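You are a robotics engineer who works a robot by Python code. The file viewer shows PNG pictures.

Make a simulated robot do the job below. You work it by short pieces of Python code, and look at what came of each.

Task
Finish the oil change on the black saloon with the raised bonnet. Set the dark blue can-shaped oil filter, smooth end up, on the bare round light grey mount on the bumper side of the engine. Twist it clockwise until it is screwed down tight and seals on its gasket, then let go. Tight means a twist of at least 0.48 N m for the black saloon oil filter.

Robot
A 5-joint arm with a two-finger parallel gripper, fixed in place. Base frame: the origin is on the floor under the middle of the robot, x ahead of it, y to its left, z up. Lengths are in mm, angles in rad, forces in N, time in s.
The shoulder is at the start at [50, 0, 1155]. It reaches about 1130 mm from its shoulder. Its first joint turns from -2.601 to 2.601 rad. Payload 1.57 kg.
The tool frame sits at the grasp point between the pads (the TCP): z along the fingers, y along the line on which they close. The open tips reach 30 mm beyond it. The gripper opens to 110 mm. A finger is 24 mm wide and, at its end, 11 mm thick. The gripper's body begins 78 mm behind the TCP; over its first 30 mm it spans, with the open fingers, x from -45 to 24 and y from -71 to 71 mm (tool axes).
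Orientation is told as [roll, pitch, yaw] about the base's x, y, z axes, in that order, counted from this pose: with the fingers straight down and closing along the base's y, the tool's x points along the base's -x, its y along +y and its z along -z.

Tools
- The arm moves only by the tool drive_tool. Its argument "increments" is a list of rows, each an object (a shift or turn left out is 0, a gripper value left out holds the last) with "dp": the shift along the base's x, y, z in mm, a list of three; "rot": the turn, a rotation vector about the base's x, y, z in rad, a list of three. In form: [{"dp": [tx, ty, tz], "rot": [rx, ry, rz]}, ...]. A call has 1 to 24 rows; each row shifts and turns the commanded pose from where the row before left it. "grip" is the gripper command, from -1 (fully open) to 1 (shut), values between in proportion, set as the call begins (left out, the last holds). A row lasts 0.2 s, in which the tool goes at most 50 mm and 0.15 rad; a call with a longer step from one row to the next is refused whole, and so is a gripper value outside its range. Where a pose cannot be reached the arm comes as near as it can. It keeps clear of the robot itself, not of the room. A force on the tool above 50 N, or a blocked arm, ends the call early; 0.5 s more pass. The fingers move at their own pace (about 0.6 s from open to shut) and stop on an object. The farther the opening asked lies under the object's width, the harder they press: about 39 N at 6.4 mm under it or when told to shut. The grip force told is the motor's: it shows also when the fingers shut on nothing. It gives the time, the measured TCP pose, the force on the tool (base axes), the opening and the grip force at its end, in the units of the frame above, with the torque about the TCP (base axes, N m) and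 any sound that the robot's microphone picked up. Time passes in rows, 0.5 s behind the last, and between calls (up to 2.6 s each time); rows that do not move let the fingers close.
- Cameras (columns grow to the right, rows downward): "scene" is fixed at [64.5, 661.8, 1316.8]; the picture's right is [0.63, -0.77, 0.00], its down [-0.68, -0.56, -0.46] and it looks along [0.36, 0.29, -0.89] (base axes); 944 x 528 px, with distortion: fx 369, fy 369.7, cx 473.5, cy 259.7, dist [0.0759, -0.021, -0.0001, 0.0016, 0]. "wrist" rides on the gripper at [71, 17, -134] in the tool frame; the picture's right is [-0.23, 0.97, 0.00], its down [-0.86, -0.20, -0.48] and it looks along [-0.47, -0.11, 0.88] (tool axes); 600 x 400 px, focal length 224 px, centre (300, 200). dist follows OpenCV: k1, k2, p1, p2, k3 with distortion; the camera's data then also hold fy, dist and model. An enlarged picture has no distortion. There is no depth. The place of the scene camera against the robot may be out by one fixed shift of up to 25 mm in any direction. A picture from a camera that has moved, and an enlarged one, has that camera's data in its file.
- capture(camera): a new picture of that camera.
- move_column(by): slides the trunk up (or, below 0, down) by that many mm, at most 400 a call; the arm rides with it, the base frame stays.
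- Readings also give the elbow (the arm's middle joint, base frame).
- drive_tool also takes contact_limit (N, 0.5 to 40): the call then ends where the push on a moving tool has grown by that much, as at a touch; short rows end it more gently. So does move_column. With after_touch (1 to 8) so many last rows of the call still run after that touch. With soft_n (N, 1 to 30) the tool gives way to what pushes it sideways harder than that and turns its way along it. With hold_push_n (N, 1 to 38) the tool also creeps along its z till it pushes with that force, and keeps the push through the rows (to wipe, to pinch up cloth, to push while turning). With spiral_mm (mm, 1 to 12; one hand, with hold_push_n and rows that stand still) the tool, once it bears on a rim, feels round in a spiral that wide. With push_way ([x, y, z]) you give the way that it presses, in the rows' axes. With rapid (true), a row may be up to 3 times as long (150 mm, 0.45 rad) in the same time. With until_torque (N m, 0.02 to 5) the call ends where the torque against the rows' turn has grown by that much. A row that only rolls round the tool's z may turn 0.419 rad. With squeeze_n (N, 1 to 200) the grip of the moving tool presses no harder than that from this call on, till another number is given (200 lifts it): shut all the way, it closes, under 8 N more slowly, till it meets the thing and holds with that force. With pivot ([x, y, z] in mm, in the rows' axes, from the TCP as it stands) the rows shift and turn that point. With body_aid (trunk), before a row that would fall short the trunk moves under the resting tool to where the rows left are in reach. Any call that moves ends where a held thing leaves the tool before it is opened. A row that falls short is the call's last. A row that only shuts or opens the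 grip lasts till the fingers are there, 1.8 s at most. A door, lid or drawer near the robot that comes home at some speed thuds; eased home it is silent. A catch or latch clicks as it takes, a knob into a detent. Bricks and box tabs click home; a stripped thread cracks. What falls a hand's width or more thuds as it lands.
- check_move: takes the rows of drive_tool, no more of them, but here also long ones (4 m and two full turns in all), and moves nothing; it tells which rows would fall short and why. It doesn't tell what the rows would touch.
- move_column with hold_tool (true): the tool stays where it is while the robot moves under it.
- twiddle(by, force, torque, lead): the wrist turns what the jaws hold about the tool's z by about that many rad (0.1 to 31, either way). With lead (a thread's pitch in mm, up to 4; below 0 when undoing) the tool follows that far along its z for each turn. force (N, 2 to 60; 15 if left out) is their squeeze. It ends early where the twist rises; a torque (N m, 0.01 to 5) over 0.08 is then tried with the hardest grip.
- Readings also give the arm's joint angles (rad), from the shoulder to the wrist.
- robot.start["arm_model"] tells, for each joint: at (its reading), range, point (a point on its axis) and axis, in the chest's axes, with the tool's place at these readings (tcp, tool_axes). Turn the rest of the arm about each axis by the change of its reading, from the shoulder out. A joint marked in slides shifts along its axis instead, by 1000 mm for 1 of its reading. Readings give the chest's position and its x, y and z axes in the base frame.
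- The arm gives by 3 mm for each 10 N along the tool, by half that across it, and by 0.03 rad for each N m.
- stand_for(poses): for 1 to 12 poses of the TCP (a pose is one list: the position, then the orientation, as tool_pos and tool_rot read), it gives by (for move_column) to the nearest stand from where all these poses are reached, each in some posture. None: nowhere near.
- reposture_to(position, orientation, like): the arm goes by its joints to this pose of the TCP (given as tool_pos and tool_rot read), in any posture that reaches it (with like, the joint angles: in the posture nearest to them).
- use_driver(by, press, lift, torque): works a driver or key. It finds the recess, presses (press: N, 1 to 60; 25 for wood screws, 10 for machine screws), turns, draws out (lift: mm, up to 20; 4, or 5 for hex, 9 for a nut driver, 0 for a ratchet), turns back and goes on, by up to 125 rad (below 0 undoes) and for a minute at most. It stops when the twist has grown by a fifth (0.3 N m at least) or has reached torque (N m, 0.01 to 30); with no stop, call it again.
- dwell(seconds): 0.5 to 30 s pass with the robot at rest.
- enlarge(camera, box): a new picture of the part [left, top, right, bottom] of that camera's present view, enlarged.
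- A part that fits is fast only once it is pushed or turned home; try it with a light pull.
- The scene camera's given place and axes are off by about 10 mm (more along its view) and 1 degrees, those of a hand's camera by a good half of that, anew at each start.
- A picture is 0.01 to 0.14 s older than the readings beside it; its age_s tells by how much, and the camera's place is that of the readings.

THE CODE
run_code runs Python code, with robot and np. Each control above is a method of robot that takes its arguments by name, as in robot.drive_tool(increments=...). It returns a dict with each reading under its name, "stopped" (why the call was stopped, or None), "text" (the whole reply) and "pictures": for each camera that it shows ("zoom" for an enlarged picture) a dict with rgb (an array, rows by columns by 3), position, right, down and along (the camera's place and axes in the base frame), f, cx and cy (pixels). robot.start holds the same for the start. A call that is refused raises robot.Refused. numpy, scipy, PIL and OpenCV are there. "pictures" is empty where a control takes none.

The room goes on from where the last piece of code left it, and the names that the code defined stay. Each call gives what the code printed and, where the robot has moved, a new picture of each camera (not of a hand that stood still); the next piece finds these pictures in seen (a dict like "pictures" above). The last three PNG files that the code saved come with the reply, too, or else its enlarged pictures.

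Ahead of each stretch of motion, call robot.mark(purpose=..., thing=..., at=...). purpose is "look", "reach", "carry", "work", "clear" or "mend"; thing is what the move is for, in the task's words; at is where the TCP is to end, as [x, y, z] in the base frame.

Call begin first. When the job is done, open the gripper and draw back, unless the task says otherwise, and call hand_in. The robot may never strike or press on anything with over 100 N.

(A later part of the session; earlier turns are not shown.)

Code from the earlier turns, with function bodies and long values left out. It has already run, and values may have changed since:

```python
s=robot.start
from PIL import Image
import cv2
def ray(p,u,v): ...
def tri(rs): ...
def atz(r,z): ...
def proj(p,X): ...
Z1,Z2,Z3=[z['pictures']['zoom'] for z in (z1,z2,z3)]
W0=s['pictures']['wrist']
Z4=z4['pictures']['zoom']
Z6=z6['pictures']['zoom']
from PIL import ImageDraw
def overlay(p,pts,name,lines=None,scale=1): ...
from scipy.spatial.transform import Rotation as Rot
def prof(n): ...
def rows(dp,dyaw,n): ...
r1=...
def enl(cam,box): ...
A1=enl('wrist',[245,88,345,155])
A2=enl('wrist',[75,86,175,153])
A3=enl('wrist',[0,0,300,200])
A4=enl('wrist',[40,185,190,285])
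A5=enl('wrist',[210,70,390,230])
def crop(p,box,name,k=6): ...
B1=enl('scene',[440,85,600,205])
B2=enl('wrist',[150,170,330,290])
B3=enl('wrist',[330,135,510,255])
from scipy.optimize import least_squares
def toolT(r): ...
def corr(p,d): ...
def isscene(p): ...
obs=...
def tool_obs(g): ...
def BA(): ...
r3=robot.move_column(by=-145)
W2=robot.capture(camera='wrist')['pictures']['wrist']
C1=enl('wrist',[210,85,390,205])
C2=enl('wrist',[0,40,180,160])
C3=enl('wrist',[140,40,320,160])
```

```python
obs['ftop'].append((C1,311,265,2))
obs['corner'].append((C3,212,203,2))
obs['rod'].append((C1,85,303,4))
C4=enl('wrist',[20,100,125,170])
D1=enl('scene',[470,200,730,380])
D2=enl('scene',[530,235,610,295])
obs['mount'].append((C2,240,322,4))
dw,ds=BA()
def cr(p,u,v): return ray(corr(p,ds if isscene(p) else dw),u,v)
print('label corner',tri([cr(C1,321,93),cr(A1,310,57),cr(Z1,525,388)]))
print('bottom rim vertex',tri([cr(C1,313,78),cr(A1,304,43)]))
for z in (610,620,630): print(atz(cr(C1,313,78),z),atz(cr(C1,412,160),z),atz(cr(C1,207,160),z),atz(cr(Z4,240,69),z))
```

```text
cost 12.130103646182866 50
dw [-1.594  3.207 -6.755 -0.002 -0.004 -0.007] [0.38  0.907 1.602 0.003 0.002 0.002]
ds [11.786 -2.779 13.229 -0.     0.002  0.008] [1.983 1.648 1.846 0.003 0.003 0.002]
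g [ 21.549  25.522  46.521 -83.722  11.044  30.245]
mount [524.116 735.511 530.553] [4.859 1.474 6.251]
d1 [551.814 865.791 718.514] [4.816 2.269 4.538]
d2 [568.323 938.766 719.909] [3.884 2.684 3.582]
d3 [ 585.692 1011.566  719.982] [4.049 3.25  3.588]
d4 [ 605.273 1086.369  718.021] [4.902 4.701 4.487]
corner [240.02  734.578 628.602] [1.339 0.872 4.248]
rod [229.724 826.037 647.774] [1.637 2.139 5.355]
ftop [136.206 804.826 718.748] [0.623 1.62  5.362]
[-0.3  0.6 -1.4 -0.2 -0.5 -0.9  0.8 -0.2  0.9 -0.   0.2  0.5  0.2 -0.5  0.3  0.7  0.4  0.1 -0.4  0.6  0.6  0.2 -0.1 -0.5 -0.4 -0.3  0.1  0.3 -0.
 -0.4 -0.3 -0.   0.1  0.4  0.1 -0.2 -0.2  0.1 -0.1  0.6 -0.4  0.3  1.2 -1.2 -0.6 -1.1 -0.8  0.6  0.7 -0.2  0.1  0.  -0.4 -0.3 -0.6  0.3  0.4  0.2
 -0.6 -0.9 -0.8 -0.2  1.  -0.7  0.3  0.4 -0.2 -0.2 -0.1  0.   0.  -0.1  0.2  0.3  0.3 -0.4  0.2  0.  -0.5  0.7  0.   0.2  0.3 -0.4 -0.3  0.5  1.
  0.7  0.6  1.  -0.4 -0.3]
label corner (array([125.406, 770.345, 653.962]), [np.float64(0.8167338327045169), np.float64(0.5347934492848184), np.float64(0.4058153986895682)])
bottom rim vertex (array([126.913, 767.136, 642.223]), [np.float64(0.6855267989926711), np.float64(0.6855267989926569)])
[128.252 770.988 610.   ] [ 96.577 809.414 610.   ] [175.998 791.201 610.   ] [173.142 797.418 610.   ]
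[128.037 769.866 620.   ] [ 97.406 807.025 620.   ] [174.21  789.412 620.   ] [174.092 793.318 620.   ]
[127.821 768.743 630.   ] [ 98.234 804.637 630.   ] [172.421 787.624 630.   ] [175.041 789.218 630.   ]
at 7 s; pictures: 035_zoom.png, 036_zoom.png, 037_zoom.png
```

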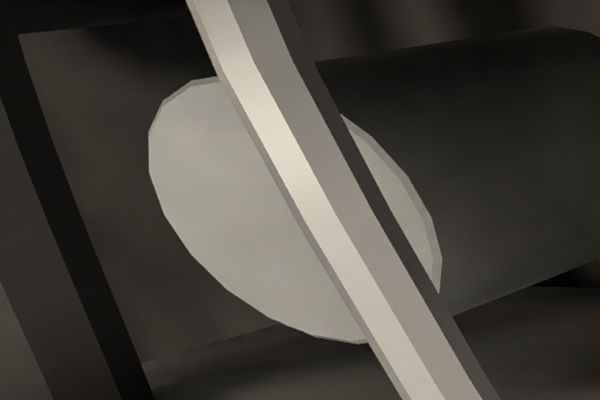

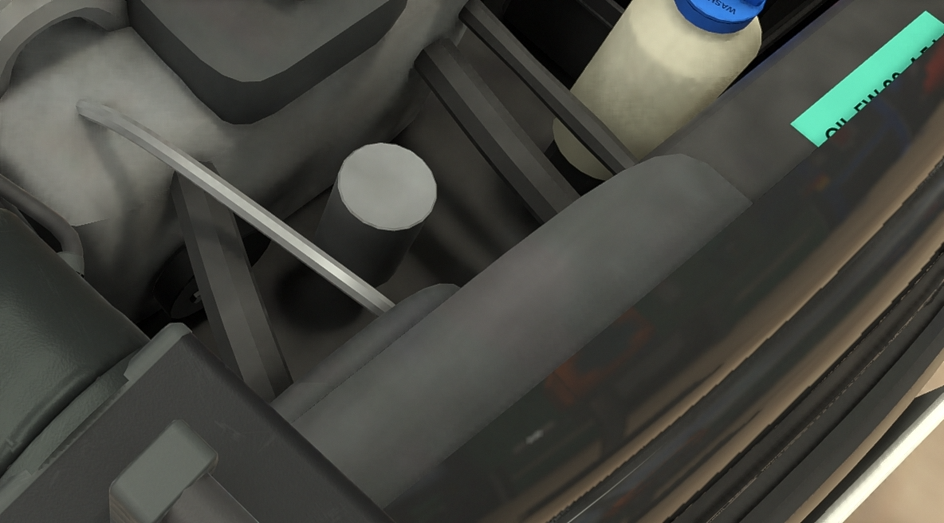

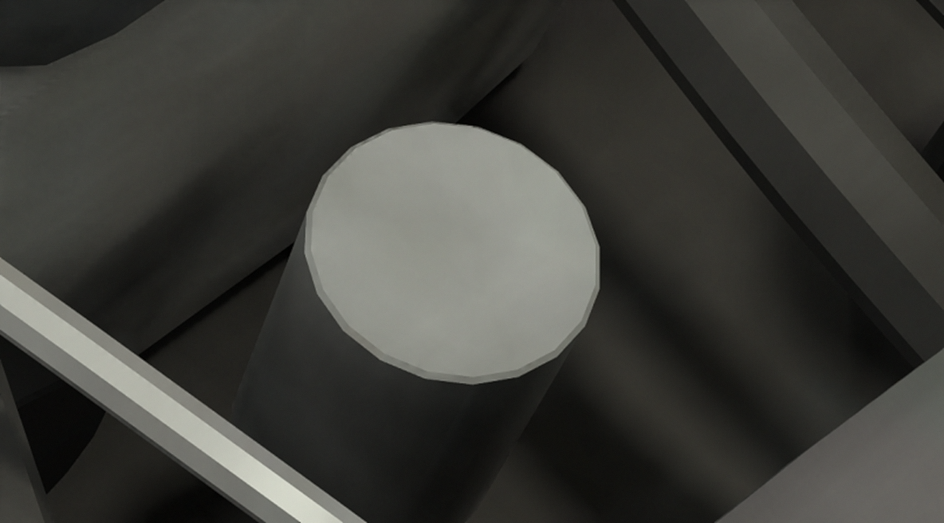

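```python
def plane(p,a,b):
    o,d1=cr(p,*a);_,d2=cr(p,*b);n=np.cross(d1,d2);n/=np.linalg.norm(n);return n,n@o
def line_at(pl,axis,val):
    A=np.array([n for n,_ in pl]);b=np.array([c for _,c in pl])-A[:,axis]*val
    idx=[i for i in range(3) if i!=axis]
    x=np.linalg.lstsq(A[:,idx],b,rcond=None)[0]
    X=np.zeros(3);X[axis]=val;X[idx]=x
    return X,A[:,idx]@x-b
pl=[plane(Z3,(178,10),(130,390)),plane(A3,(100,106),(400,111)),plane(C2,(20,17),(580,29)),plane(D1,(400,327),(600,184))]
for x in (350,450,524): print('cross',line_at(pl,0,x))
pl=[plane(Z3,(200,135),(590,58)),plane(A2,(358,0),(538,400)),plane(C4,(240,50),(440,400)),plane(Z2,(170,207),(455,412))]
for y in (700,735,780): print('pipe',line_at(pl,1,y))
print('cover corner',tri([cr(Z2,265,78),cr(A3,275,358)]))
pl=[plane(Z2,(300,68),(400,5)),plane(A3,(140,349),(250,351))]
print('cover edge',line_at(pl,0,524))
pl=[plane(D1,(440,60),(560,200)),plane(A2,(5,50),(70,380)),plane(C2,(0,150),(90,400))]
print('hose',line_at(pl,1,735))
print(robot.check_move(increments=[{'dp':[524-138,735-808,0],'rot':[0,0,2.2]}])['text'])
```

```text
cross (array([350.   , 660.811, 700.094]), array([-2.122,  0.954, -0.177,  2.914]))
cross (array([450.   , 634.968, 693.062]), array([-0.013,  0.234, -0.211,  0.037]))
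cross (array([524.   , 615.844, 687.858]), array([ 1.548, -0.299, -0.236, -2.092]))
pipe (array([375.185, 700.   , 660.421]), array([-0.871,  2.23 , -1.12 ,  0.285]))
pipe (array([372.981, 735.   , 667.098]), array([-0.835,  1.89 , -0.963,  0.132]))
pipe (array([370.148, 780.   , 675.683]), array([-0.789,  1.454, -0.761, -0.064]))
cover corner (array([465.977, 842.975, 652.595]), [np.float64(0.5156185282963847), np.float64(0.5156185282960626)])
cover edge (array([ 524.   , 1125.116,  -32.777]), array([-0.,  0.]))
hose (array([664.947, 735.   , 498.569]), array([ 1.293,  2.944, -1.629]))
every row is in reach
at 7 s; pictures: scene, wrist
```

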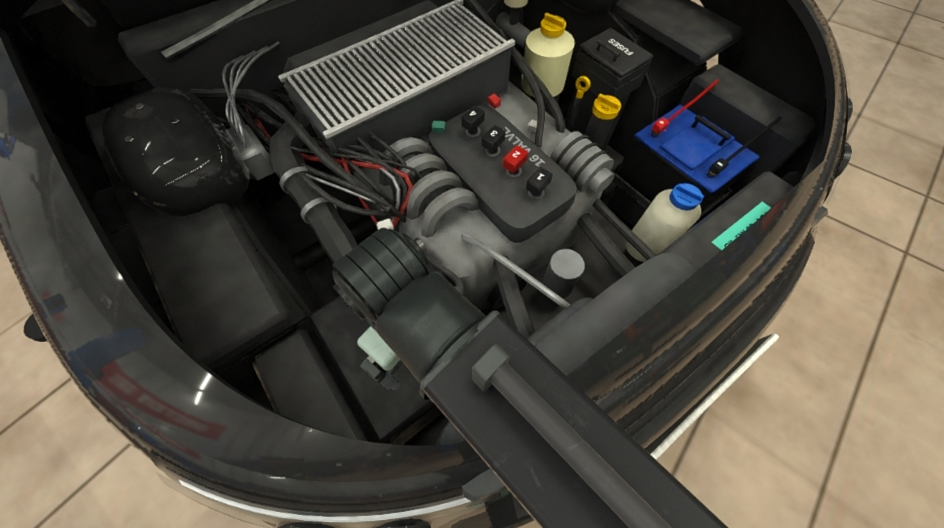

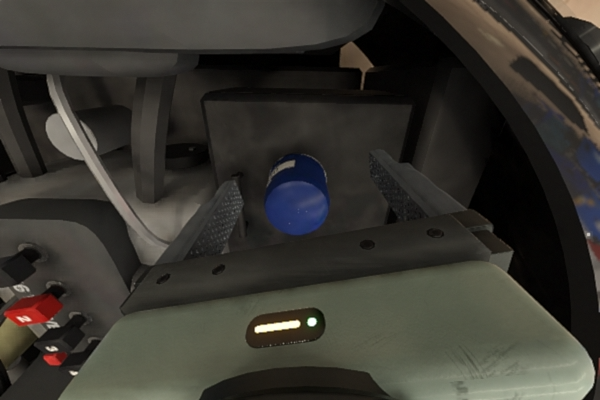

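```python
W3=seen['wrist']
c=robot.capture(camera='wrist');print(c['text']);W4=c['pictures']['wrist']
def blue(p):
    a=np.array(p['rgb']).astype(int)
    m=((a[...,2]-a[...,0]>18)&(a[...,2]-a[...,1]>12)).astype(np.uint8)
    n,l,st,ce=cv2.connectedComponentsWithStats(m);i=1+np.argmax(st[1:,4]);return st[i],ce[i]
print(blue(W2),blue(W3),blue(W4))
E1=enl('wrist',[222,142,372,242])
E2=enl('scene',[330,290,470,410])
```

```text
taken
(array([ 266,  111,   74,   83, 4553], dtype=int32), array([303.349, 154.457])) (array([ 264,  155,   66,   81, 3914], dtype=int32), array([297.914, 197.919])) (array([ 264,  155,   66,   81, 3910], dtype=int32), array([297.92 , 197.858]))
at 7 s; pictures: 041_zoom.png, 042_zoom.png
```

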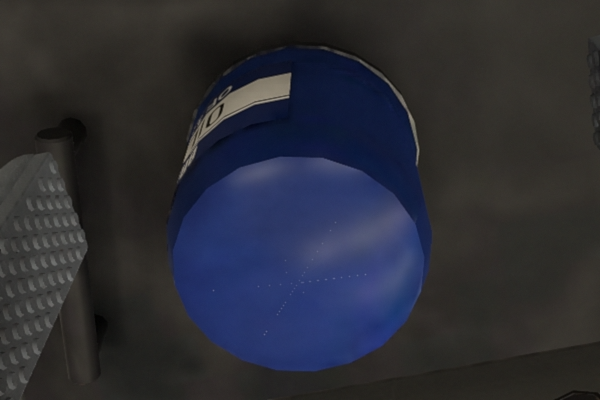

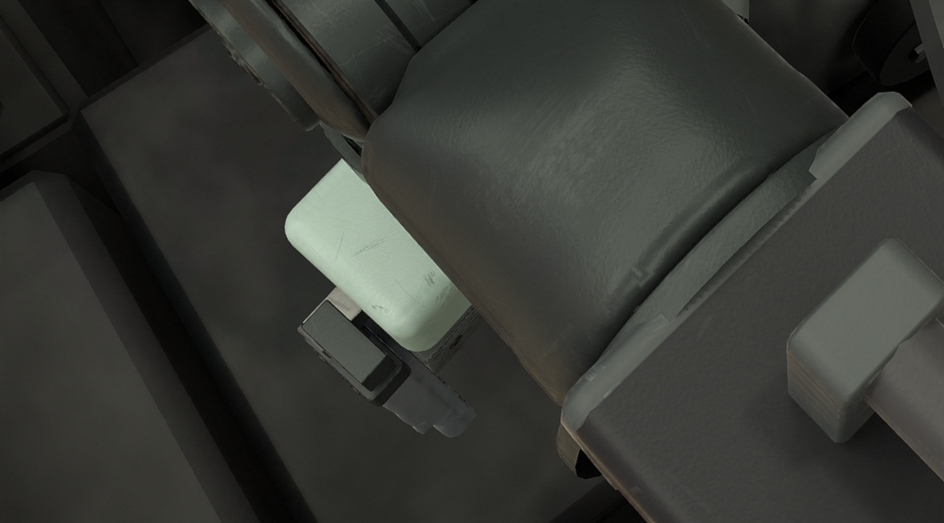

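```python
for z in (708,713,718,723): print(z,atz(cr(E1,301,283),z),atz(cr(C1,311,265),z))
rimE=[(207,92),(233,64),(262,49),(294,43),(326,46),(358,58),(386,78),(405,101),(416,125),(419,152)]
rimC=[(207,158),(217,131),(238,106),(262,88),(290,79),(316,78),(345,84),(372,99),(395,122),(409,147)]
rimA=[(186,120),(201,93),(226,68),(262,50),(304,43),(345,52),(382,72),(410,102),(428,140),(433,172)]
rimZ=[(362,353),(371,374),(391,398),(417,414),(443,423),(470,424),(500,419),(530,405),(556,384),(577,355),(588,322),(590,292)]
def circ(c,r,z,n=60):
    a=np.linspace(0,2*np.pi,n+1);return np.c_[c[0]+r*np.cos(a),c[1]+r*np.sin(a),np.full(n+1,z)]
def rf(x):
    c0,c1,zb,zt,r=x[:2],x[2:4],x[4],x[5],x[6];out=[]
    for p,P,c in ((E1,rimE,c1),(C1,rimC,c0),(A1,rimA,c0),(Z1,rimZ,c0)):
        for u,v in P: out.append(np.linalg.norm(atz(cr(p,u,v),zb)[:2]-c)-r)
    for p,u,v,c in ((E1,301,283,c1),(C1,311,265,c0),(A1,294,241,c0),(Z1,444,247,c0)):
        out+=list(2*(atz(cr(p,u,v),zt)[:2]-c))
    return out
f=least_squares(rf,[136,805,150,855,632,718,38]);print(f.x,f.fun.round(1))
x=f.x
overlay(corr(E1,dw),[],'o1.png',[circ(x[2:4],x[6],x[4]),circ(x[2:4],x[6]-1,x[5]-12),circ(x[2:4],x[6]-5,x[5]-3)])
```

```text
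708 [155.774 860.967 708.   ] [137.644 808.873 708.   ]
713 [154.953 857.938 713.   ] [137.256 807.122 713.   ]
718 [154.132 854.908 718.   ] [136.869 805.371 718.   ]
723 [153.311 851.879 723.   ] [136.481 803.621 723.   ]
[136.709 805.857 155.2   856.847 633.728 714.657  39.395] [-0.1  0.5  0.5  0.3 -0.1 -0.5 -0.6 -0.5 -0.2 -0.4  0.6  0.6 -0.   0.  -0.4 -0.8 -1.  -1.3 -1.2 -0.9 -0.5 -0.1  0.1  0.1  0.4  0.2  0.6  0.7  0.8
  0.5 -0.1  0.3  0.4  0.1  0.2 -0.1  0.   0.   0.3  0.6  0.5  0.5 -1.   0.2  0.8  1.4 -1.1 -0.2 -0.5 -1.2]
at 7 s; pictures: o1.png
```

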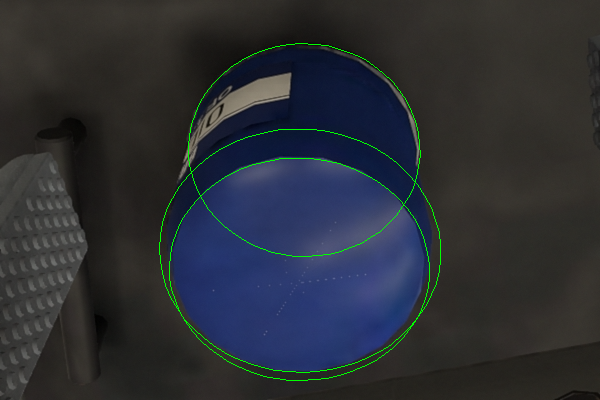

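```python
robot.mark(purpose='reach',thing='dark blue oil filter',at=[155,856.5,702])
R=rows([155-138.0,856.5-808.3,0],0,5)
r4=robot.drive_tool(increments=R);print(r4['tool_pos'],r4['tool_rot'])
W5=robot.capture(camera='wrist')['pictures']['wrist'];st,ce=blue(W5);print(st,ce)
F0=enl('wrist',[210,85,390,205])
if np.linalg.norm(ce-[302,156])<6:
    r5=robot.move_column(by=702-r4['tool_pos'][2]);print(r5['text'])
    F1=enl('wrist',[195,120,405,260])
```

```text
[156.5, 857.1, 772.1] [-0.003, 0.0, 1.567]
[ 267  112   74   84 4562] [303.889 155.838]
clock: 9.4
tool_pos: [155.7, 857.4, 701.6]
tool_rot: [-0.003, -0.002, 1.567]
force: [0.0, -0.2, -0.4]
wrist_torque: [-0.02, -0.06, -0.02]
finger_gap: 109.9
finger_force: 0.2
joint angles: [-1.449, 0.0, 0.0, 0.344, -0.002, -1.569, -0.12]
elbow: [142.1, 756.5, 935.4]
trunk travel left (down, up): [-435.0, 535.0]
chest position: [-0.5, -0.0, 939.7]
chest axes: [[1.0, 0.0, 0.0001], [0.0, 1.0, -0.0002], [-0.0001, 0.0002, 1.0]]
at 9 s; pictures: scene, wrist, 045_zoom.png, 047_zoom.png
```

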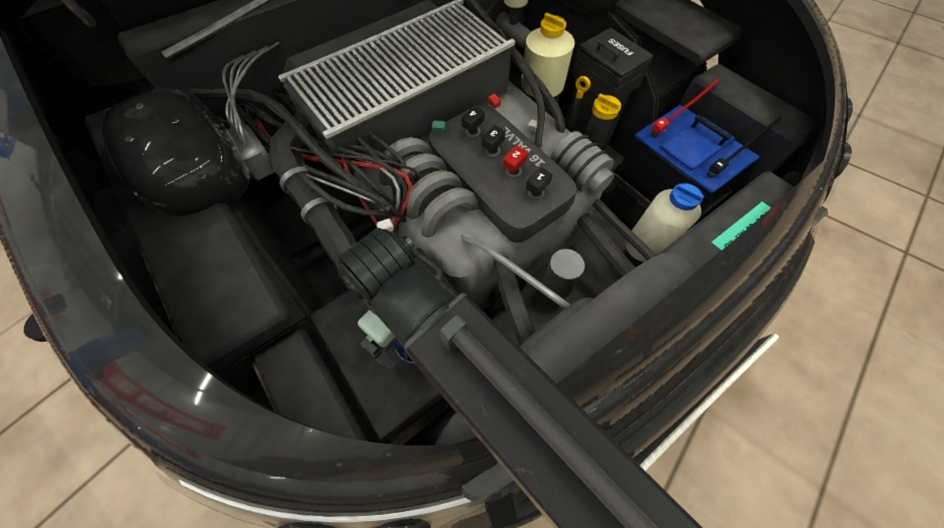

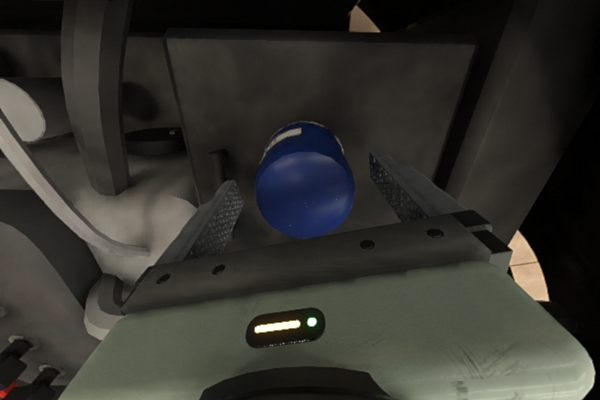

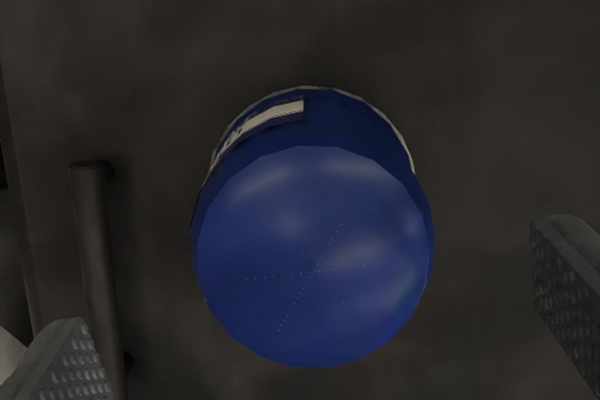

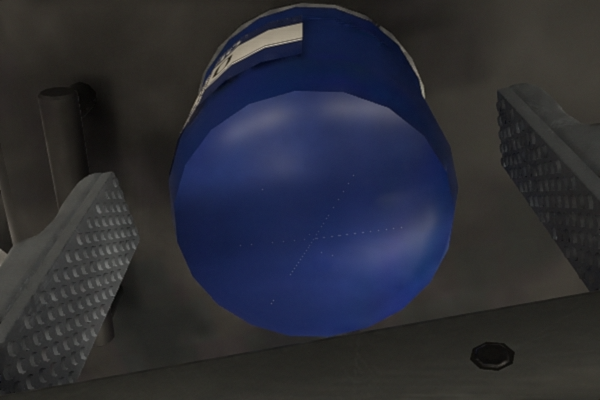

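```python
obs['ftop2']=[(E1,301,283,2),(F0,315,271,2),(F1,314,238,2)]
obs['lab2']=[(E1,291,73,2),(F0,303,99,2),(F1,302,23,2)]
obs['lab1']=[(C1,321,93,2),(A1,310,57,2),(Z1,525,388,3)]
W6=seen['wrist']
obs['corner'].append((W6,169,38,1))
dw,ds=BA()
```

```text
cost 21.662684568930807 61
dw [-1.569  2.864 -6.452 -0.004 -0.004 -0.008] [0.359 0.795 1.562 0.002 0.002 0.002]
ds [11.086 -2.32  12.462  0.001  0.003  0.008] [1.765 1.462 1.731 0.002 0.003 0.002]
g [ 21.392  25.61   46.68  -83.224  11.033  30.217]
mount [527.211 736.558 526.707] [3.784 1.265 5.131]
d1 [554.01  867.195 716.939] [4.441 2.058 4.373]
d2 [570.7   940.549 718.359] [3.379 2.411 3.409]
d3 [ 588.155 1013.711  718.507] [3.526 2.932 3.434]
d4 [ 607.984 1089.073  716.366] [4.38  4.356 4.326]
corner [241.111 735.418 622.988] [0.863 0.602 2.885]
rod [230.653 827.373 644.847] [1.416 1.914 4.888]
ftop [136.391 805.868 716.499] [0.576 1.41  4.994]
ftop2 [154.773 856.014 715.727] [0.489 1.698 3.395]
lab2 [149.94  819.416 658.891] [0.465 1.125 4.434]
lab1 [125.398 770.964 654.236] [0.57  1.228 9.176]
[-0.3  0.6 -1.3 -0.5 -0.5 -1.   0.7 -0.2  0.8  0.1  0.2  0.5  0.2 -0.5  0.3  0.6  0.6 -0.1 -0.6  0.5  1.   0.2 -0.1 -0.5 -0.4 -0.3  0.1  0.3  0.
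 -0.4 -0.3 -0.   0.2  0.5  0.2 -0.4 -0.1  0.1 -0.1  0.7 -0.4  0.3  1.2 -0.7 -1.2 -0.9 -0.2  0.5  2.4 -0.1 -2.3  0.9  0.1  0.  -0.2 -0.3 -0.7  0.2
  0.5  0.1 -0.4 -0.8 -0.7 -0.2  0.9 -0.6 -0.8 -0.7 -0.8  0.   1.3  0.6 -0.   0.3 -0.4  0.9  0.4 -1.1  0.5 -0.9 -0.5  0.5 -0.4 -0.3  0.3  0.2 -0.3
 -0.3 -0.1  0.1  0.1  0.   0.2  0.2  0.3 -0.5  0.2  0.  -0.5  0.7 -0.2  0.1  0.1 -0.6 -0.2  0.4  1.   0.6  0.8  1.  -0.3 -0.3]
at 9 s; pictures: none, as the robot has not moved
```

```python
r6=robot.drive_tool(increments=[{'dp':[0,0,0]}],grip=1);print(r6['text'])
G0=enl('wrist',[195,110,405,250])
if 66<r6['finger_gap']<82:
    robot.mark(purpose='carry',thing='dark blue oil filter',at=[527,736.5,600])
    r7=robot.move_column(by=90);print(r7['text'])
    G1=enl('wrist',[195,110,405,250])
```

```text
clock: 10.8
tool_pos: [155.6, 857.4, 701.6]
tool_rot: [-0.002, -0.001, 1.569]
force: [0.8, -0.1, -0.4]
mean force: [0.03, -0.28, -0.24]
wrist_torque: [0.01, -0.04, 0.02]
finger_gap: 71.9
finger_force: 38.7
joint angles: [-1.449, 0.0, 0.0, 0.344, -0.003, -1.569, -0.12]
elbow: [142.1, 756.5, 935.4]
joints allow a turn about the tool's z of: [3.142, -2.793]
trunk travel left (down, up): [-435.0, 535.0]
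chest position: [-0.4, -0.0, 939.7]
chest axes: [[1.0, 0.0, 0.0], [0.0, 1.0, -0.0001], [0.0, 0.0001, 1.0]]
clock: 12.4
tool_pos: [155.8, 856.9, 792.2]
tool_rot: [-0.002, 0.001, 1.569]
force: [0.2, -0.1, -3.0]
wrist_torque: [-0.01, 0.0, -0.02]
finger_gap: 71.9
finger_force: 38.4
joint angles: [-1.449, 0.0, 0.0, 0.344, -0.003, -1.569, -0.12]
elbow: [144.3, 758.4, 1031.7]
trunk travel left (down, up): [-525.0, 445.0]
chest position: [-0.4, -0.3, 1030.7]
chest axes: [[1.0, 0.0, 0.0], [0.0, 1.0, -0.0004], [0.0, 0.0004, 1.0]]
at 12 s; pictures: scene, wrist, 050_zoom.png, 052_zoom.png
```

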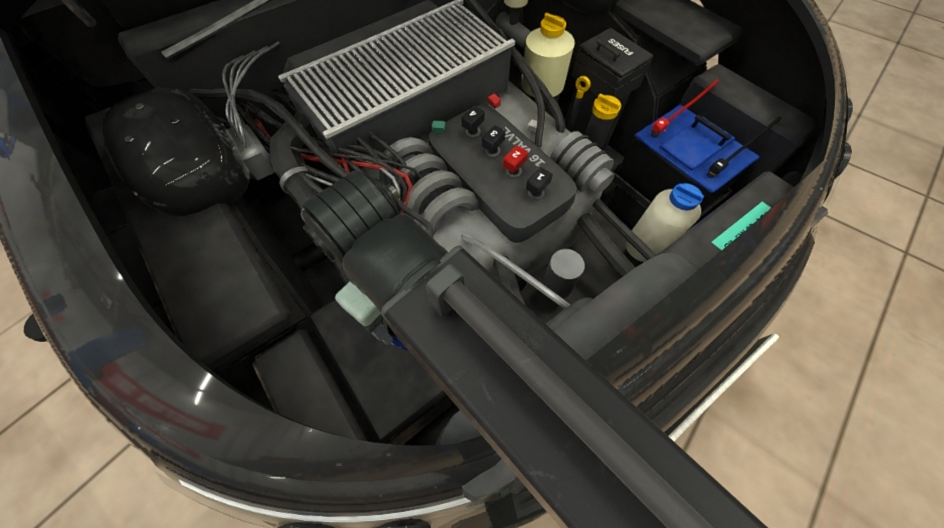

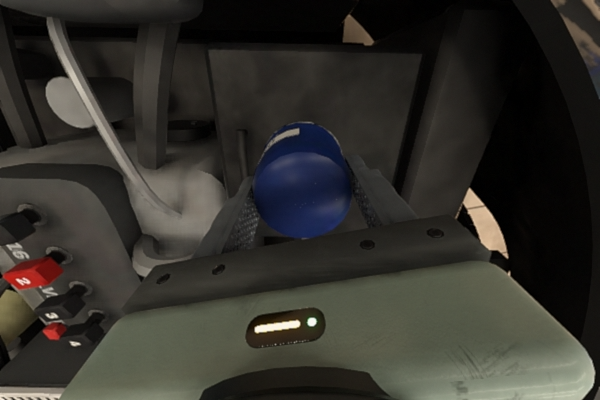

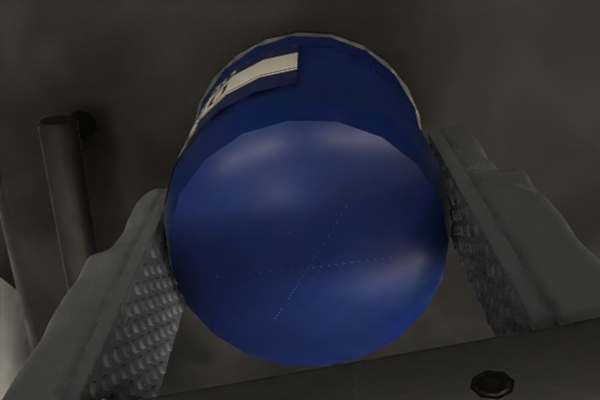

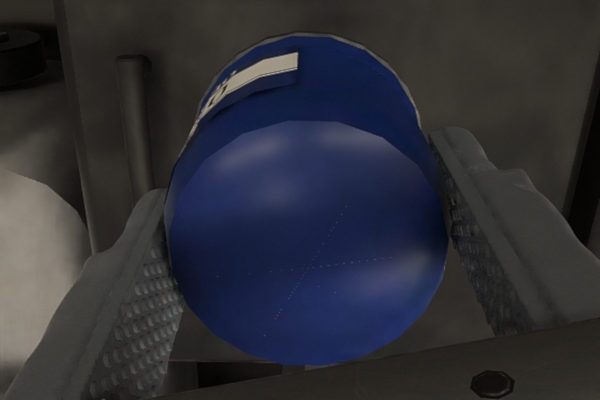

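```python
G2=enl('wrist',[15,68,120,138])
G3=enl('wrist',[0,245,165,355])
R=rows([527-155.3,736.5-856.7,0],2.2,22)
print(max(r['rot'][2] for r in R))
ck=robot.check_move(increments=R);print(ck['text'])
if 'every row' in ck['text']:
    r8=robot.drive_tool(increments=R);print(r8['text'])
    H1=enl('wrist',[240,80,360,160])
    H2=enl('scene',[520,160,760,320])
```

```text
0.14285714285714315
every row is in reach
clock: 17.2
tool_pos: [528.5, 736.5, 792.6]
tool_rot: [0.004, 0.001, -2.514]
force: [0.0, 0.4, -3.4]
wrist_torque: [0.04, -0.01, 0.0]
finger_gap: 71.9
finger_force: 38.5
joint angles: [-0.997, 0.0, 0.0, 0.358, -0.003, -1.569, -2.773]
elbow: [473.8, 652.9, 1029.3]
joints allow a turn about the tool's z of: [5.76, -0.175]
trunk travel left (down, up): [-525.0, 445.0]
chest position: [-0.2, -0.3, 1031.2]
chest axes: [[1.0, 0.0, -0.0002], [0.0, 1.0, -0.0004], [0.0002, 0.0004, 1.0]]
at 17 s; pictures: scene, wrist, 055_zoom.png, 058_zoom.png, 059_zoom.png
```

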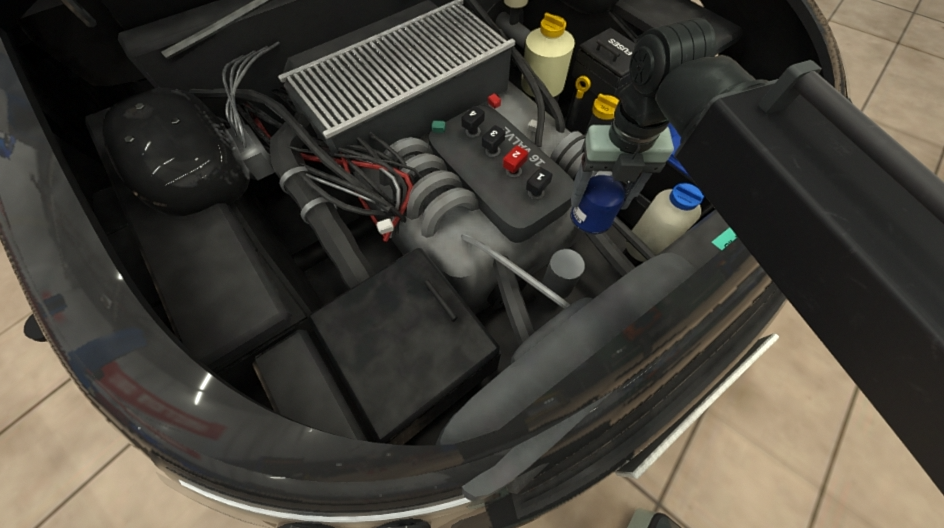

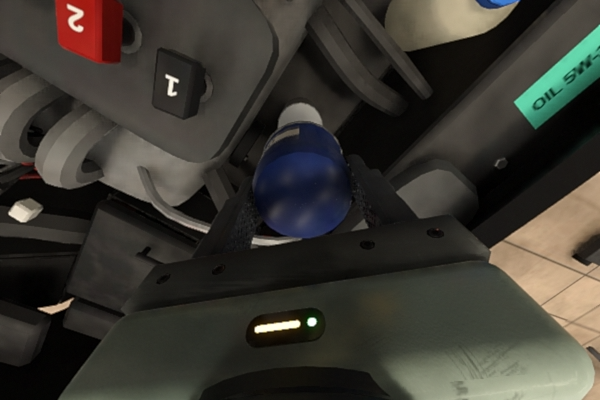

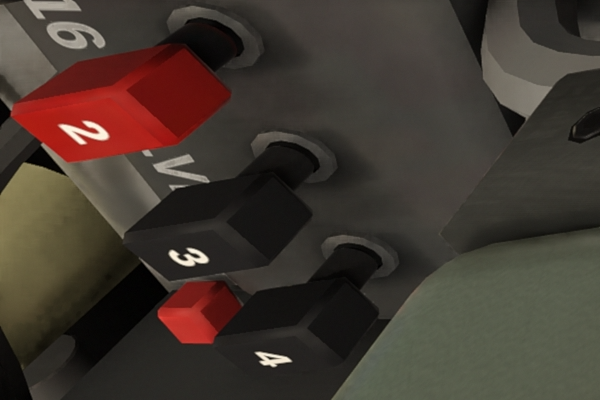

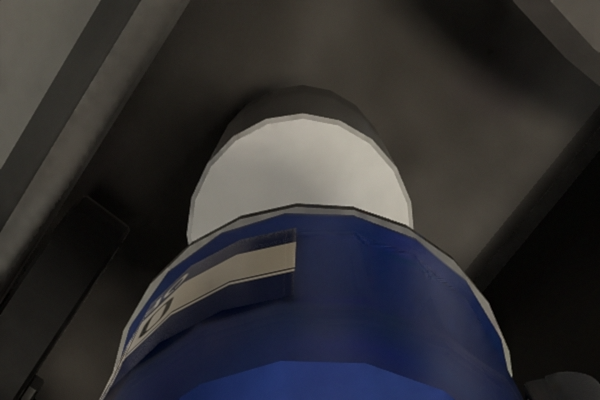

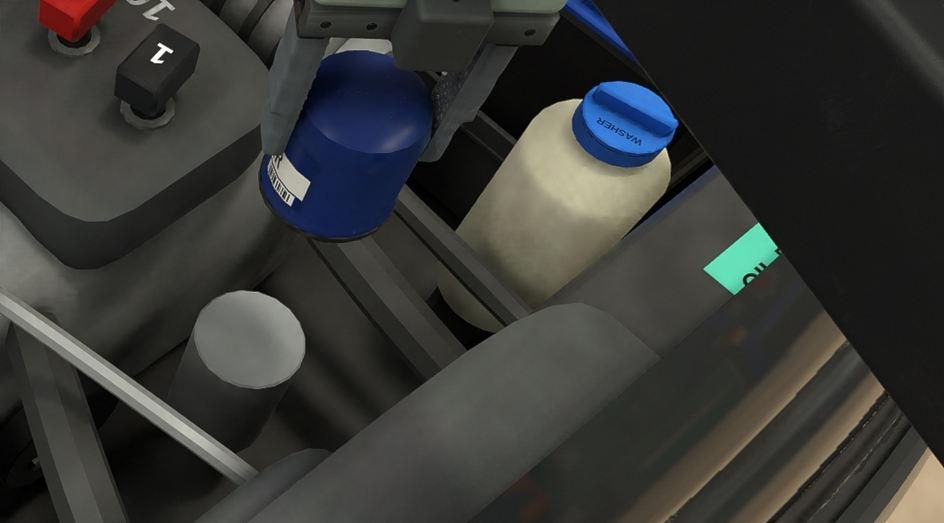

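```python
from scipy.ndimage import map_coordinates, gaussian_filter
H3=enl('wrist',[50,0,230,120])
def digit(p,u,v,w):
    a=np.array(p['rgb']).astype(float)[...,1]
    u0,v0=max(0,int(u-w)),max(0,int(v-w));sub=a[v0:int(v+w),u0:int(u+w)]
    m=sub>0.75*sub.max();yy,xx=np.nonzero(m);return u0+xx.mean()+.5,v0+yy.mean()+.5
def dob(p,u,v,w,sg=1.5): return (p,*digit(p,u,v,w),sg)
obs['d1']=[dob(A4,156,120,22),dob(B1,566,396,20),dob(H3,(172-50)/.3,87/.3,45,2.5),dob(H2,161,55,16)]
obs['d2']=[(W0,470+238/6,240,.7),dob(A4,226,250,22),dob(B1,458,297,20),dob(G3,84,132,28,2),dob(H3,(76-50)/.3,18/.3,52,2.5)]
obs['d3']=[(W0,470+475/6,240.5,.7),dob(A4,286,359,20),dob(B1,358,206,20),dob(G3,188,257,24,2)]
obs['d4']=[(W0,470+710/6,240.8,.7),dob(B1,265,120,20),dob(G3,271,359,22,2)]
for k in ('d1','d2','d3','d4'): print(k,[np.round(o[1:3],1) for o in obs[k]])
def cp(p): return corr(p,ds if isscene(p) else dw)
def trace(p,c,r=40):
    a=gaussian_filter(np.array(p['rgb']).astype(float)[...,:2].mean(2),0.7);out=[]
    rs=np.arange(r-9,r+9,0.1)
    for t in np.arange(0,2*np.pi,np.pi/36):
        P=np.c_[c[0]+rs*np.cos(t),c[1]+rs*np.sin(t),np.full(len(rs),c[2])]
        uv=proj(cp(p),P)
        I=map_coordinates(a,[uv[:,1]-.5,uv[:,0]-.5],order=1)
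        I0=I[:15].mean()
        if I0<95 or I[:15].std()>3 or I[-15:].mean()>0.7*I0 or I.max()>I0*1.1: continue
        g=-np.gradient(I); k=np.argmax(I<I0*0.92)
        lo=max(0,k-4);k=lo+np.argmax(g[lo:k+6])
        out.append(uv[k])
    return np.array(out)
M=np.array([527.2,736.5,526.7])
views=[D2,H1,A2,C4,G2,Z3]
tr=[trace(p,M) for p in views]
sheet=Image.new('RGB',(1800,800))
for i,(p,t) in enumerate(zip(views,tr)):
    im=Image.fromarray(p['rgb']);d=ImageDraw.Draw(im)
    for u,v in t:d.ellipse([u-1.5,v-1.5,u+.5,v+.5],fill=(255,0,0))
    if im.width>600: im=im.crop((150,60,750,460))
    sheet.paste(im,(600*(i%3),400*(i//3)))
sheet.save('sheet.png')
```

```text
d1 [array([156.4, 120.1]), array([563.4, 396.2]), array([405. , 284.4]), array([160.7,  53.8])]
d2 [array([509.7, 240. ]), array([227. , 249.3]), array([456.4, 298.2]), array([ 85.8, 132.3]), array([84.8, 61.4])]
d3 [array([549.2, 240.5]), array([287.2, 359.4]), array([356.7, 206.8]), array([190., 258.])]
d4 [array([588.3, 240.8]), array([264.9, 121. ]), array([272.5, 359.3])]
at 17 s; pictures: sheet.png
```

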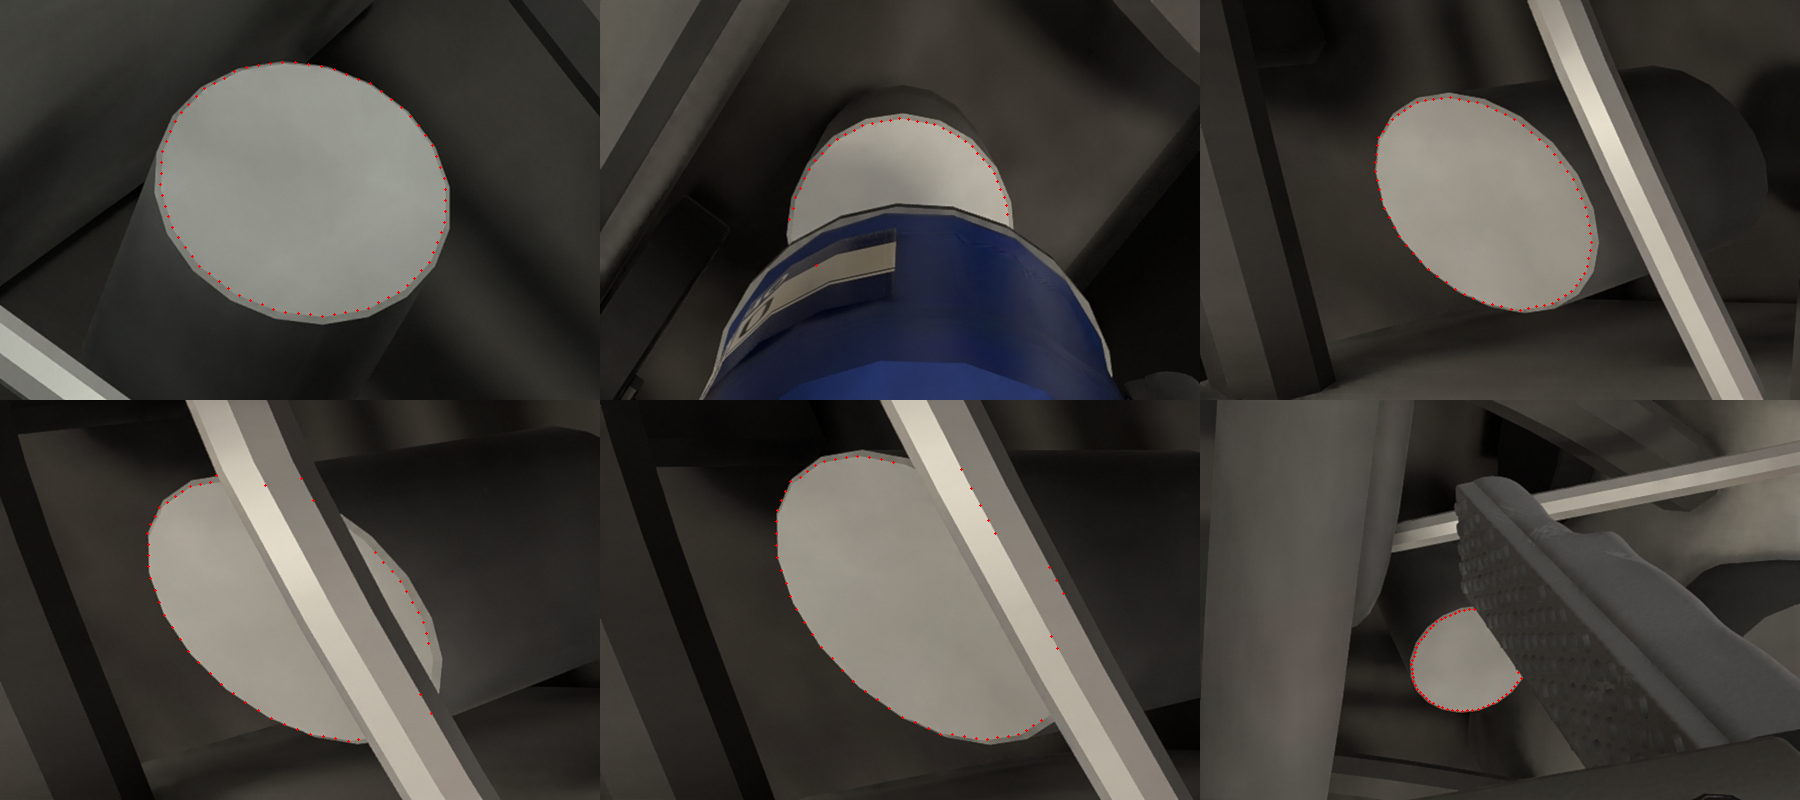

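```python
def fitc(p,t,z,r=None):
    P=np.array([atz(cr(p,u,v),z)[:2] for u,v in t])
    f=least_squares(lambda x:np.linalg.norm(P-x[:2],axis=1)-(r or x[2]),[*M[:2],39],loss='cauchy',f_scale=0.4)
    return f.x
for p,t in zip(views,tr): print(fitc(p,t,M[2]))
obs['mount']=[]
for p,t in zip(views,tr):
    c=fitc(p,t,M[2]);obs['mount'].append((p,*proj(cp(p),[c[0],c[1],M[2]])[0],1.5 if p is not G2 else 4))
obs['corner']=obs['corner'][:4]
old_tool_obs=tool_obs
def tool_obs(g):
    xs,y1,y2,zs,a,zt=g
    return old_tool_obs(g)+[([-xs,-y2,zs],H2,r8,326,25,1.5),([-xs,-y1,zs],H2,r8,372,27,1.5),([-xs,y2,zs],H2,r8,529,32.5,1.5)]
def key(p): return tuple(np.round(p['position'],1))
def BA2():
    names=list(obs)
    keys=sorted({key(o[0]) for n in names for o in obs[n] if not isscene(o[0])})
    n0=18+3*len(names)
    x0=np.r_[dw,ds,[21.5,25.5,46.6,-83,11,30],np.concatenate([tri([cr(o[0],o[1],o[2]) for o in obs[n]])[0] for n in names]),np.zeros(6*len(keys))]
    def res(x):
        dw,ds,g=x[:6],x[6:12],x[12:18];e=x[n0:].reshape(-1,6)
        out=[dw[:3]/5,dw[3:]/0.008,ds[:3]/15,ds[3:]/0.015,[(g[5]-30)/1,(g[0]-24)/5]]
        for i,n in enumerate(names):
            for p,u,v,sg in obs[n]:
                out.append((proj(corr(p,ds if isscene(p) else dw+e[keys.index(key(p))]),x[18+3*i:21+3*i])[0]-[u,v])/sg)
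        for X,p,r,u,v,sg in tool_obs(g):
            Rm,t=toolT(r)
            out.append((proj(corr(p,ds if isscene(p) else dw),Rm@np.array(X)+t)[0]-[u,v])/sg)
        out+=[(e[:,:3]/0.4).ravel(),(e[:,3:]/0.001).ravel()]
        return np.concatenate(out)
    f=least_squares(res,x0,x_scale='jac')
    sd=np.sqrt(np.diag(np.linalg.inv(f.jac.T@f.jac)))
    print('cost',f.cost,len(f.fun)-len(x0));print('dw',f.x[:6],sd[:6]);print('ds',f.x[6:12],sd[6:12]);print('g',f.x[12:18])
    P={}
    for i,n in enumerate(names): P[n]=f.x[18+3*i:21+3*i];print(n,P[n],sd[18+3*i:21+3*i])
    print(f.fun.round(1))
    return f.x[:6],f.x[6:12],P
dw,ds,P=BA2()
M=P['mount']
Rm,t=toolT(r8)
# held filter in the tool frame
Rm7,t7=toolT(r7)
print('top centre in tool',Rm7.T@(atz(cr(G1,309,268),t7[2]+P['ftop2'][2]-701.6)-t7))
print('filter centre before grip - tcp',P['ftop2']-r6['tool_pos'])
overlay(cp(H2),[],'o1.png',[circ(t+Rm@[0,0,70],38.5,t[2]-70),circ(t,37,t[2]),circ(M,39,M[2])])
overlay(cp(H1),[],'o2.png',[circ(t+Rm@[0,0,70],38.5,t[2]-70),circ(M,39,M[2])])
```

```text
[528.89  737.484  38.506]
[522.159 738.568  38.391]
[528.375 737.773  38.519]
[531.003 738.341  38.757]
[529.677 736.894  38.523]
[529.902 737.315  38.377]
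cost 14.90344025455101 81
dw [-2.295  3.124 -7.436 -0.002 -0.    -0.009] [0.21  0.729 1.339 0.002 0.001 0.001]
ds [14.576 -0.931 14.576  0.003 -0.003  0.007] [0.875 1.088 1.433 0.002 0.001 0.002]
g [ 22.762  25.117  45.798 -85.137  11.103  30.261]
mount [524.248 738.238 532.404] [0.644 0.474 1.775]
d1 [546.186 865.665 723.111] [0.678 0.546 1.626]
d2 [563.416 938.057 723.358] [0.68  0.632 1.614]
d3 [ 581.522 1011.229  722.993] [1.88  1.355 2.152]
d4 [ 599.586 1083.651  723.064] [2.024 1.762 2.251]
corner [239.105 734.812 631.122] [0.84  0.586 2.949]
rod [228.534 825.461 650.903] [1.207 1.619 4.206]
ftop [136.473 805.222 716.542] [0.637 1.445 5.566]
ftop2 [154.815 856.254 714.902] [0.592 2.036 4.075]
lab2 [149.867 819.145 657.776] [0.558 1.223 5.211]
lab1 [125.288 769.847 657.568] [0.613 1.121 9.25 ]
[-0.5  0.6 -1.5 -0.2 -0.  -1.1  1.  -0.1  1.   0.2 -0.2  0.5  0.3 -0.2  0.4 -0.   0.6  0.3  0.1  0.6  0.1 -0.1 -0.1  0.5  0.2 -0.6 -0.2 -0.2 -0.2
 -0.  -0.  -0.1 -0.1 -0.   0.1 -0.3 -0.2 -0.2 -0.2  0.2 -0.1 -0.1 -0.1 -0.1  0.  -0.1 -0.3 -0.1 -0.2 -0.   0.1 -0.1  0.   0.8 -0.2  0.3  0.  -0.
  1.1 -0.9 -0.4 -0.8 -0.3  0.4  0.4  0.   0.   0.2 -0.3 -0.1 -0.4 -0.   0.2  0.6 -0.7 -0.8 -0.4 -0.4  0.3 -0.5 -0.6 -0.5 -0.4  0.   0.9  0.5  0.1
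  0.3 -0.1  0.8  0.1 -0.9  0.  -0.5 -0.2  0.2 -0.4 -0.1 -0.   0.2 -0.  -0.4  0.1  0.1 -0.1  0.1  0.   0.1  0.2 -0.6  0.3 -0.  -0.2  0.7  0.1  0.1
  0.4 -0.5 -0.5  0.7  0.7  1.   0.6  0.9 -0.2 -0.1 -0.2  0.4 -0.3  0.1  0.5  0.1 -0.9  0.2 -0.1  0.3 -0.5 -0.1  0.2  0.   0.1 -0.3 -0.3  0.1 -0.4
  0.5  0.2 -0.   0.   0.1  0.8 -0.3 -0.2 -0.2 -0.5 -0.2  0.3  0.1 -0.1 -0.5 -0.9 -0.3  0.3  0.2 -0.  -0.   0.2  0.1  0.2 -0.1  0.1 -0.3 -0.2 -0.
 -0.   0.1 -0.1  0.2  0.3  0.   0.6  0.  -0.2 -0.1  0.3  0.1]
top centre in tool [ -0.16   -0.765 -13.3  ]
filter centre before grip - tcp [-0.785 -1.146 13.302]
at 17 s; pictures: o1.png, o2.png
```

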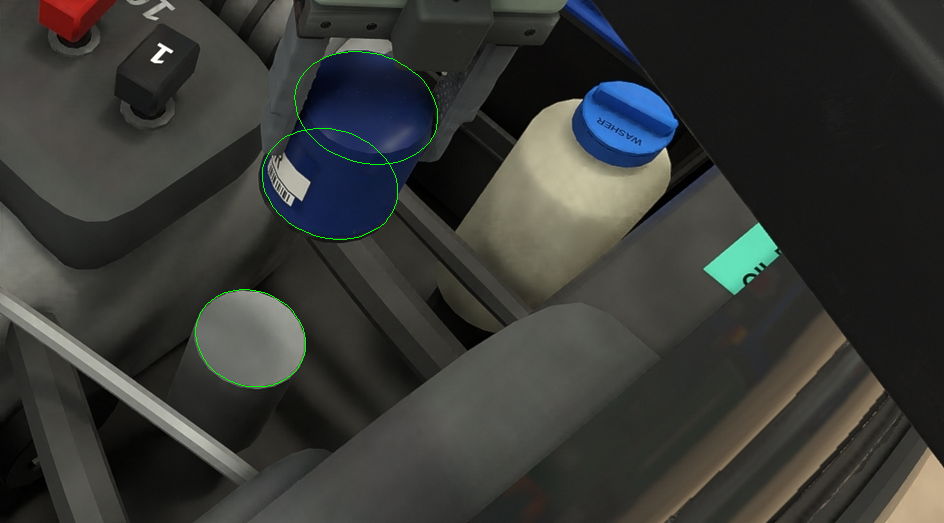

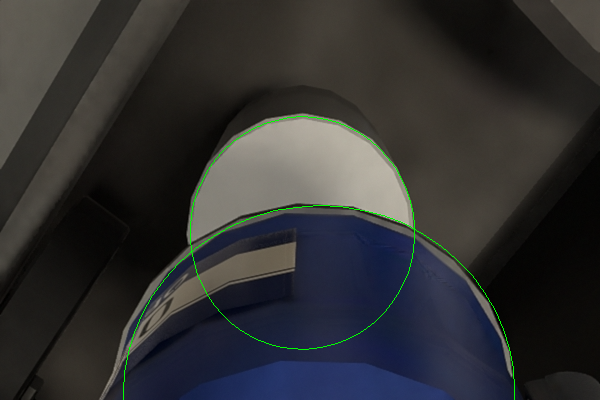

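```python
S8=seen['scene'];W8=seen['wrist']
def armplane(a,b,az,zc):
    n,c=plane(S8,a,b);lat=np.array([-np.sin(az),np.cos(az),0]);o=np.array([50,0,zc])
    return [n@lat,n[2]],c-n@o
A=[armplane((333,330),(490,528),1.48,1155.5),armplane((423,392),(560,528),1.464,1009),armplane((385,315),(590,528),1.449,1031),armplane((712,108),(944,300),0.997,1030)]
tl=np.linalg.lstsq(np.array([a for a,_ in A]),np.array([b for _,b in A]),rcond=None)[0];print('top left edge',tl)
a,b=armplane((676,157),(944,520),0.997,1030);print('bottom',(b-a[0]*tl[0])/a[1])
print('label',tri([cr(H2,703,269),cr(W8,514,102)]),tri([cr(H2,734,295),cr(W8,534,130)]))
pl=[plane(W0,(316,10),(305,225)),plane(D1,(400,490),(750,205)),plane(W8,(480,222),(595,100))]
for x in (350,400,450): print('body edge',line_at(pl,0,x))
```

```text
top left edge [ 17.103 107.811]
bottom -90.78587806982577
label (array([669.316, 533.55 , 654.215]), [np.float64(0.2939910730564805), np.float64(0.2939910730564722)]) (array([647.816, 513.753, 677.114]), [np.float64(3.9766891150573223), np.float64(3.9766891150573085)])
body edge (array([350.   , 591.135, 786.201]), array([-0.497,  0.511, -0.019]))
body edge (array([400.   , 578.41 , 773.785]), array([-0.069,  0.071, -0.003]))
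body edge (array([450.   , 565.685, 761.37 ]), array([ 0.358, -0.368,  0.013]))
at 17 s; pictures: none, as the robot has not moved
```

```python
I1=enl('wrist',[360,90,600,250])
I2=enl('scene',[610,10,944,230])
Image.fromarray(I1['rgb']).save('i1.png');Image.fromarray(I2['rgb']).save('i2.png')
crop(W0,(190,0,400,260),'c1.png',4)
n,c=plane(D1,(400,490),(750,205))
for uv in [(478,230),(530,192),(598,146)]:
    o,d=cr(W8,*uv);print(o+d*(c-n@o)/(n@d))
```

```text
[539.599 541.626 742.678]
[593.442 527.238 740.922]
[648.744 512.411 741.966]
at 17 s; pictures: i1.png, i2.png, c1.png
```

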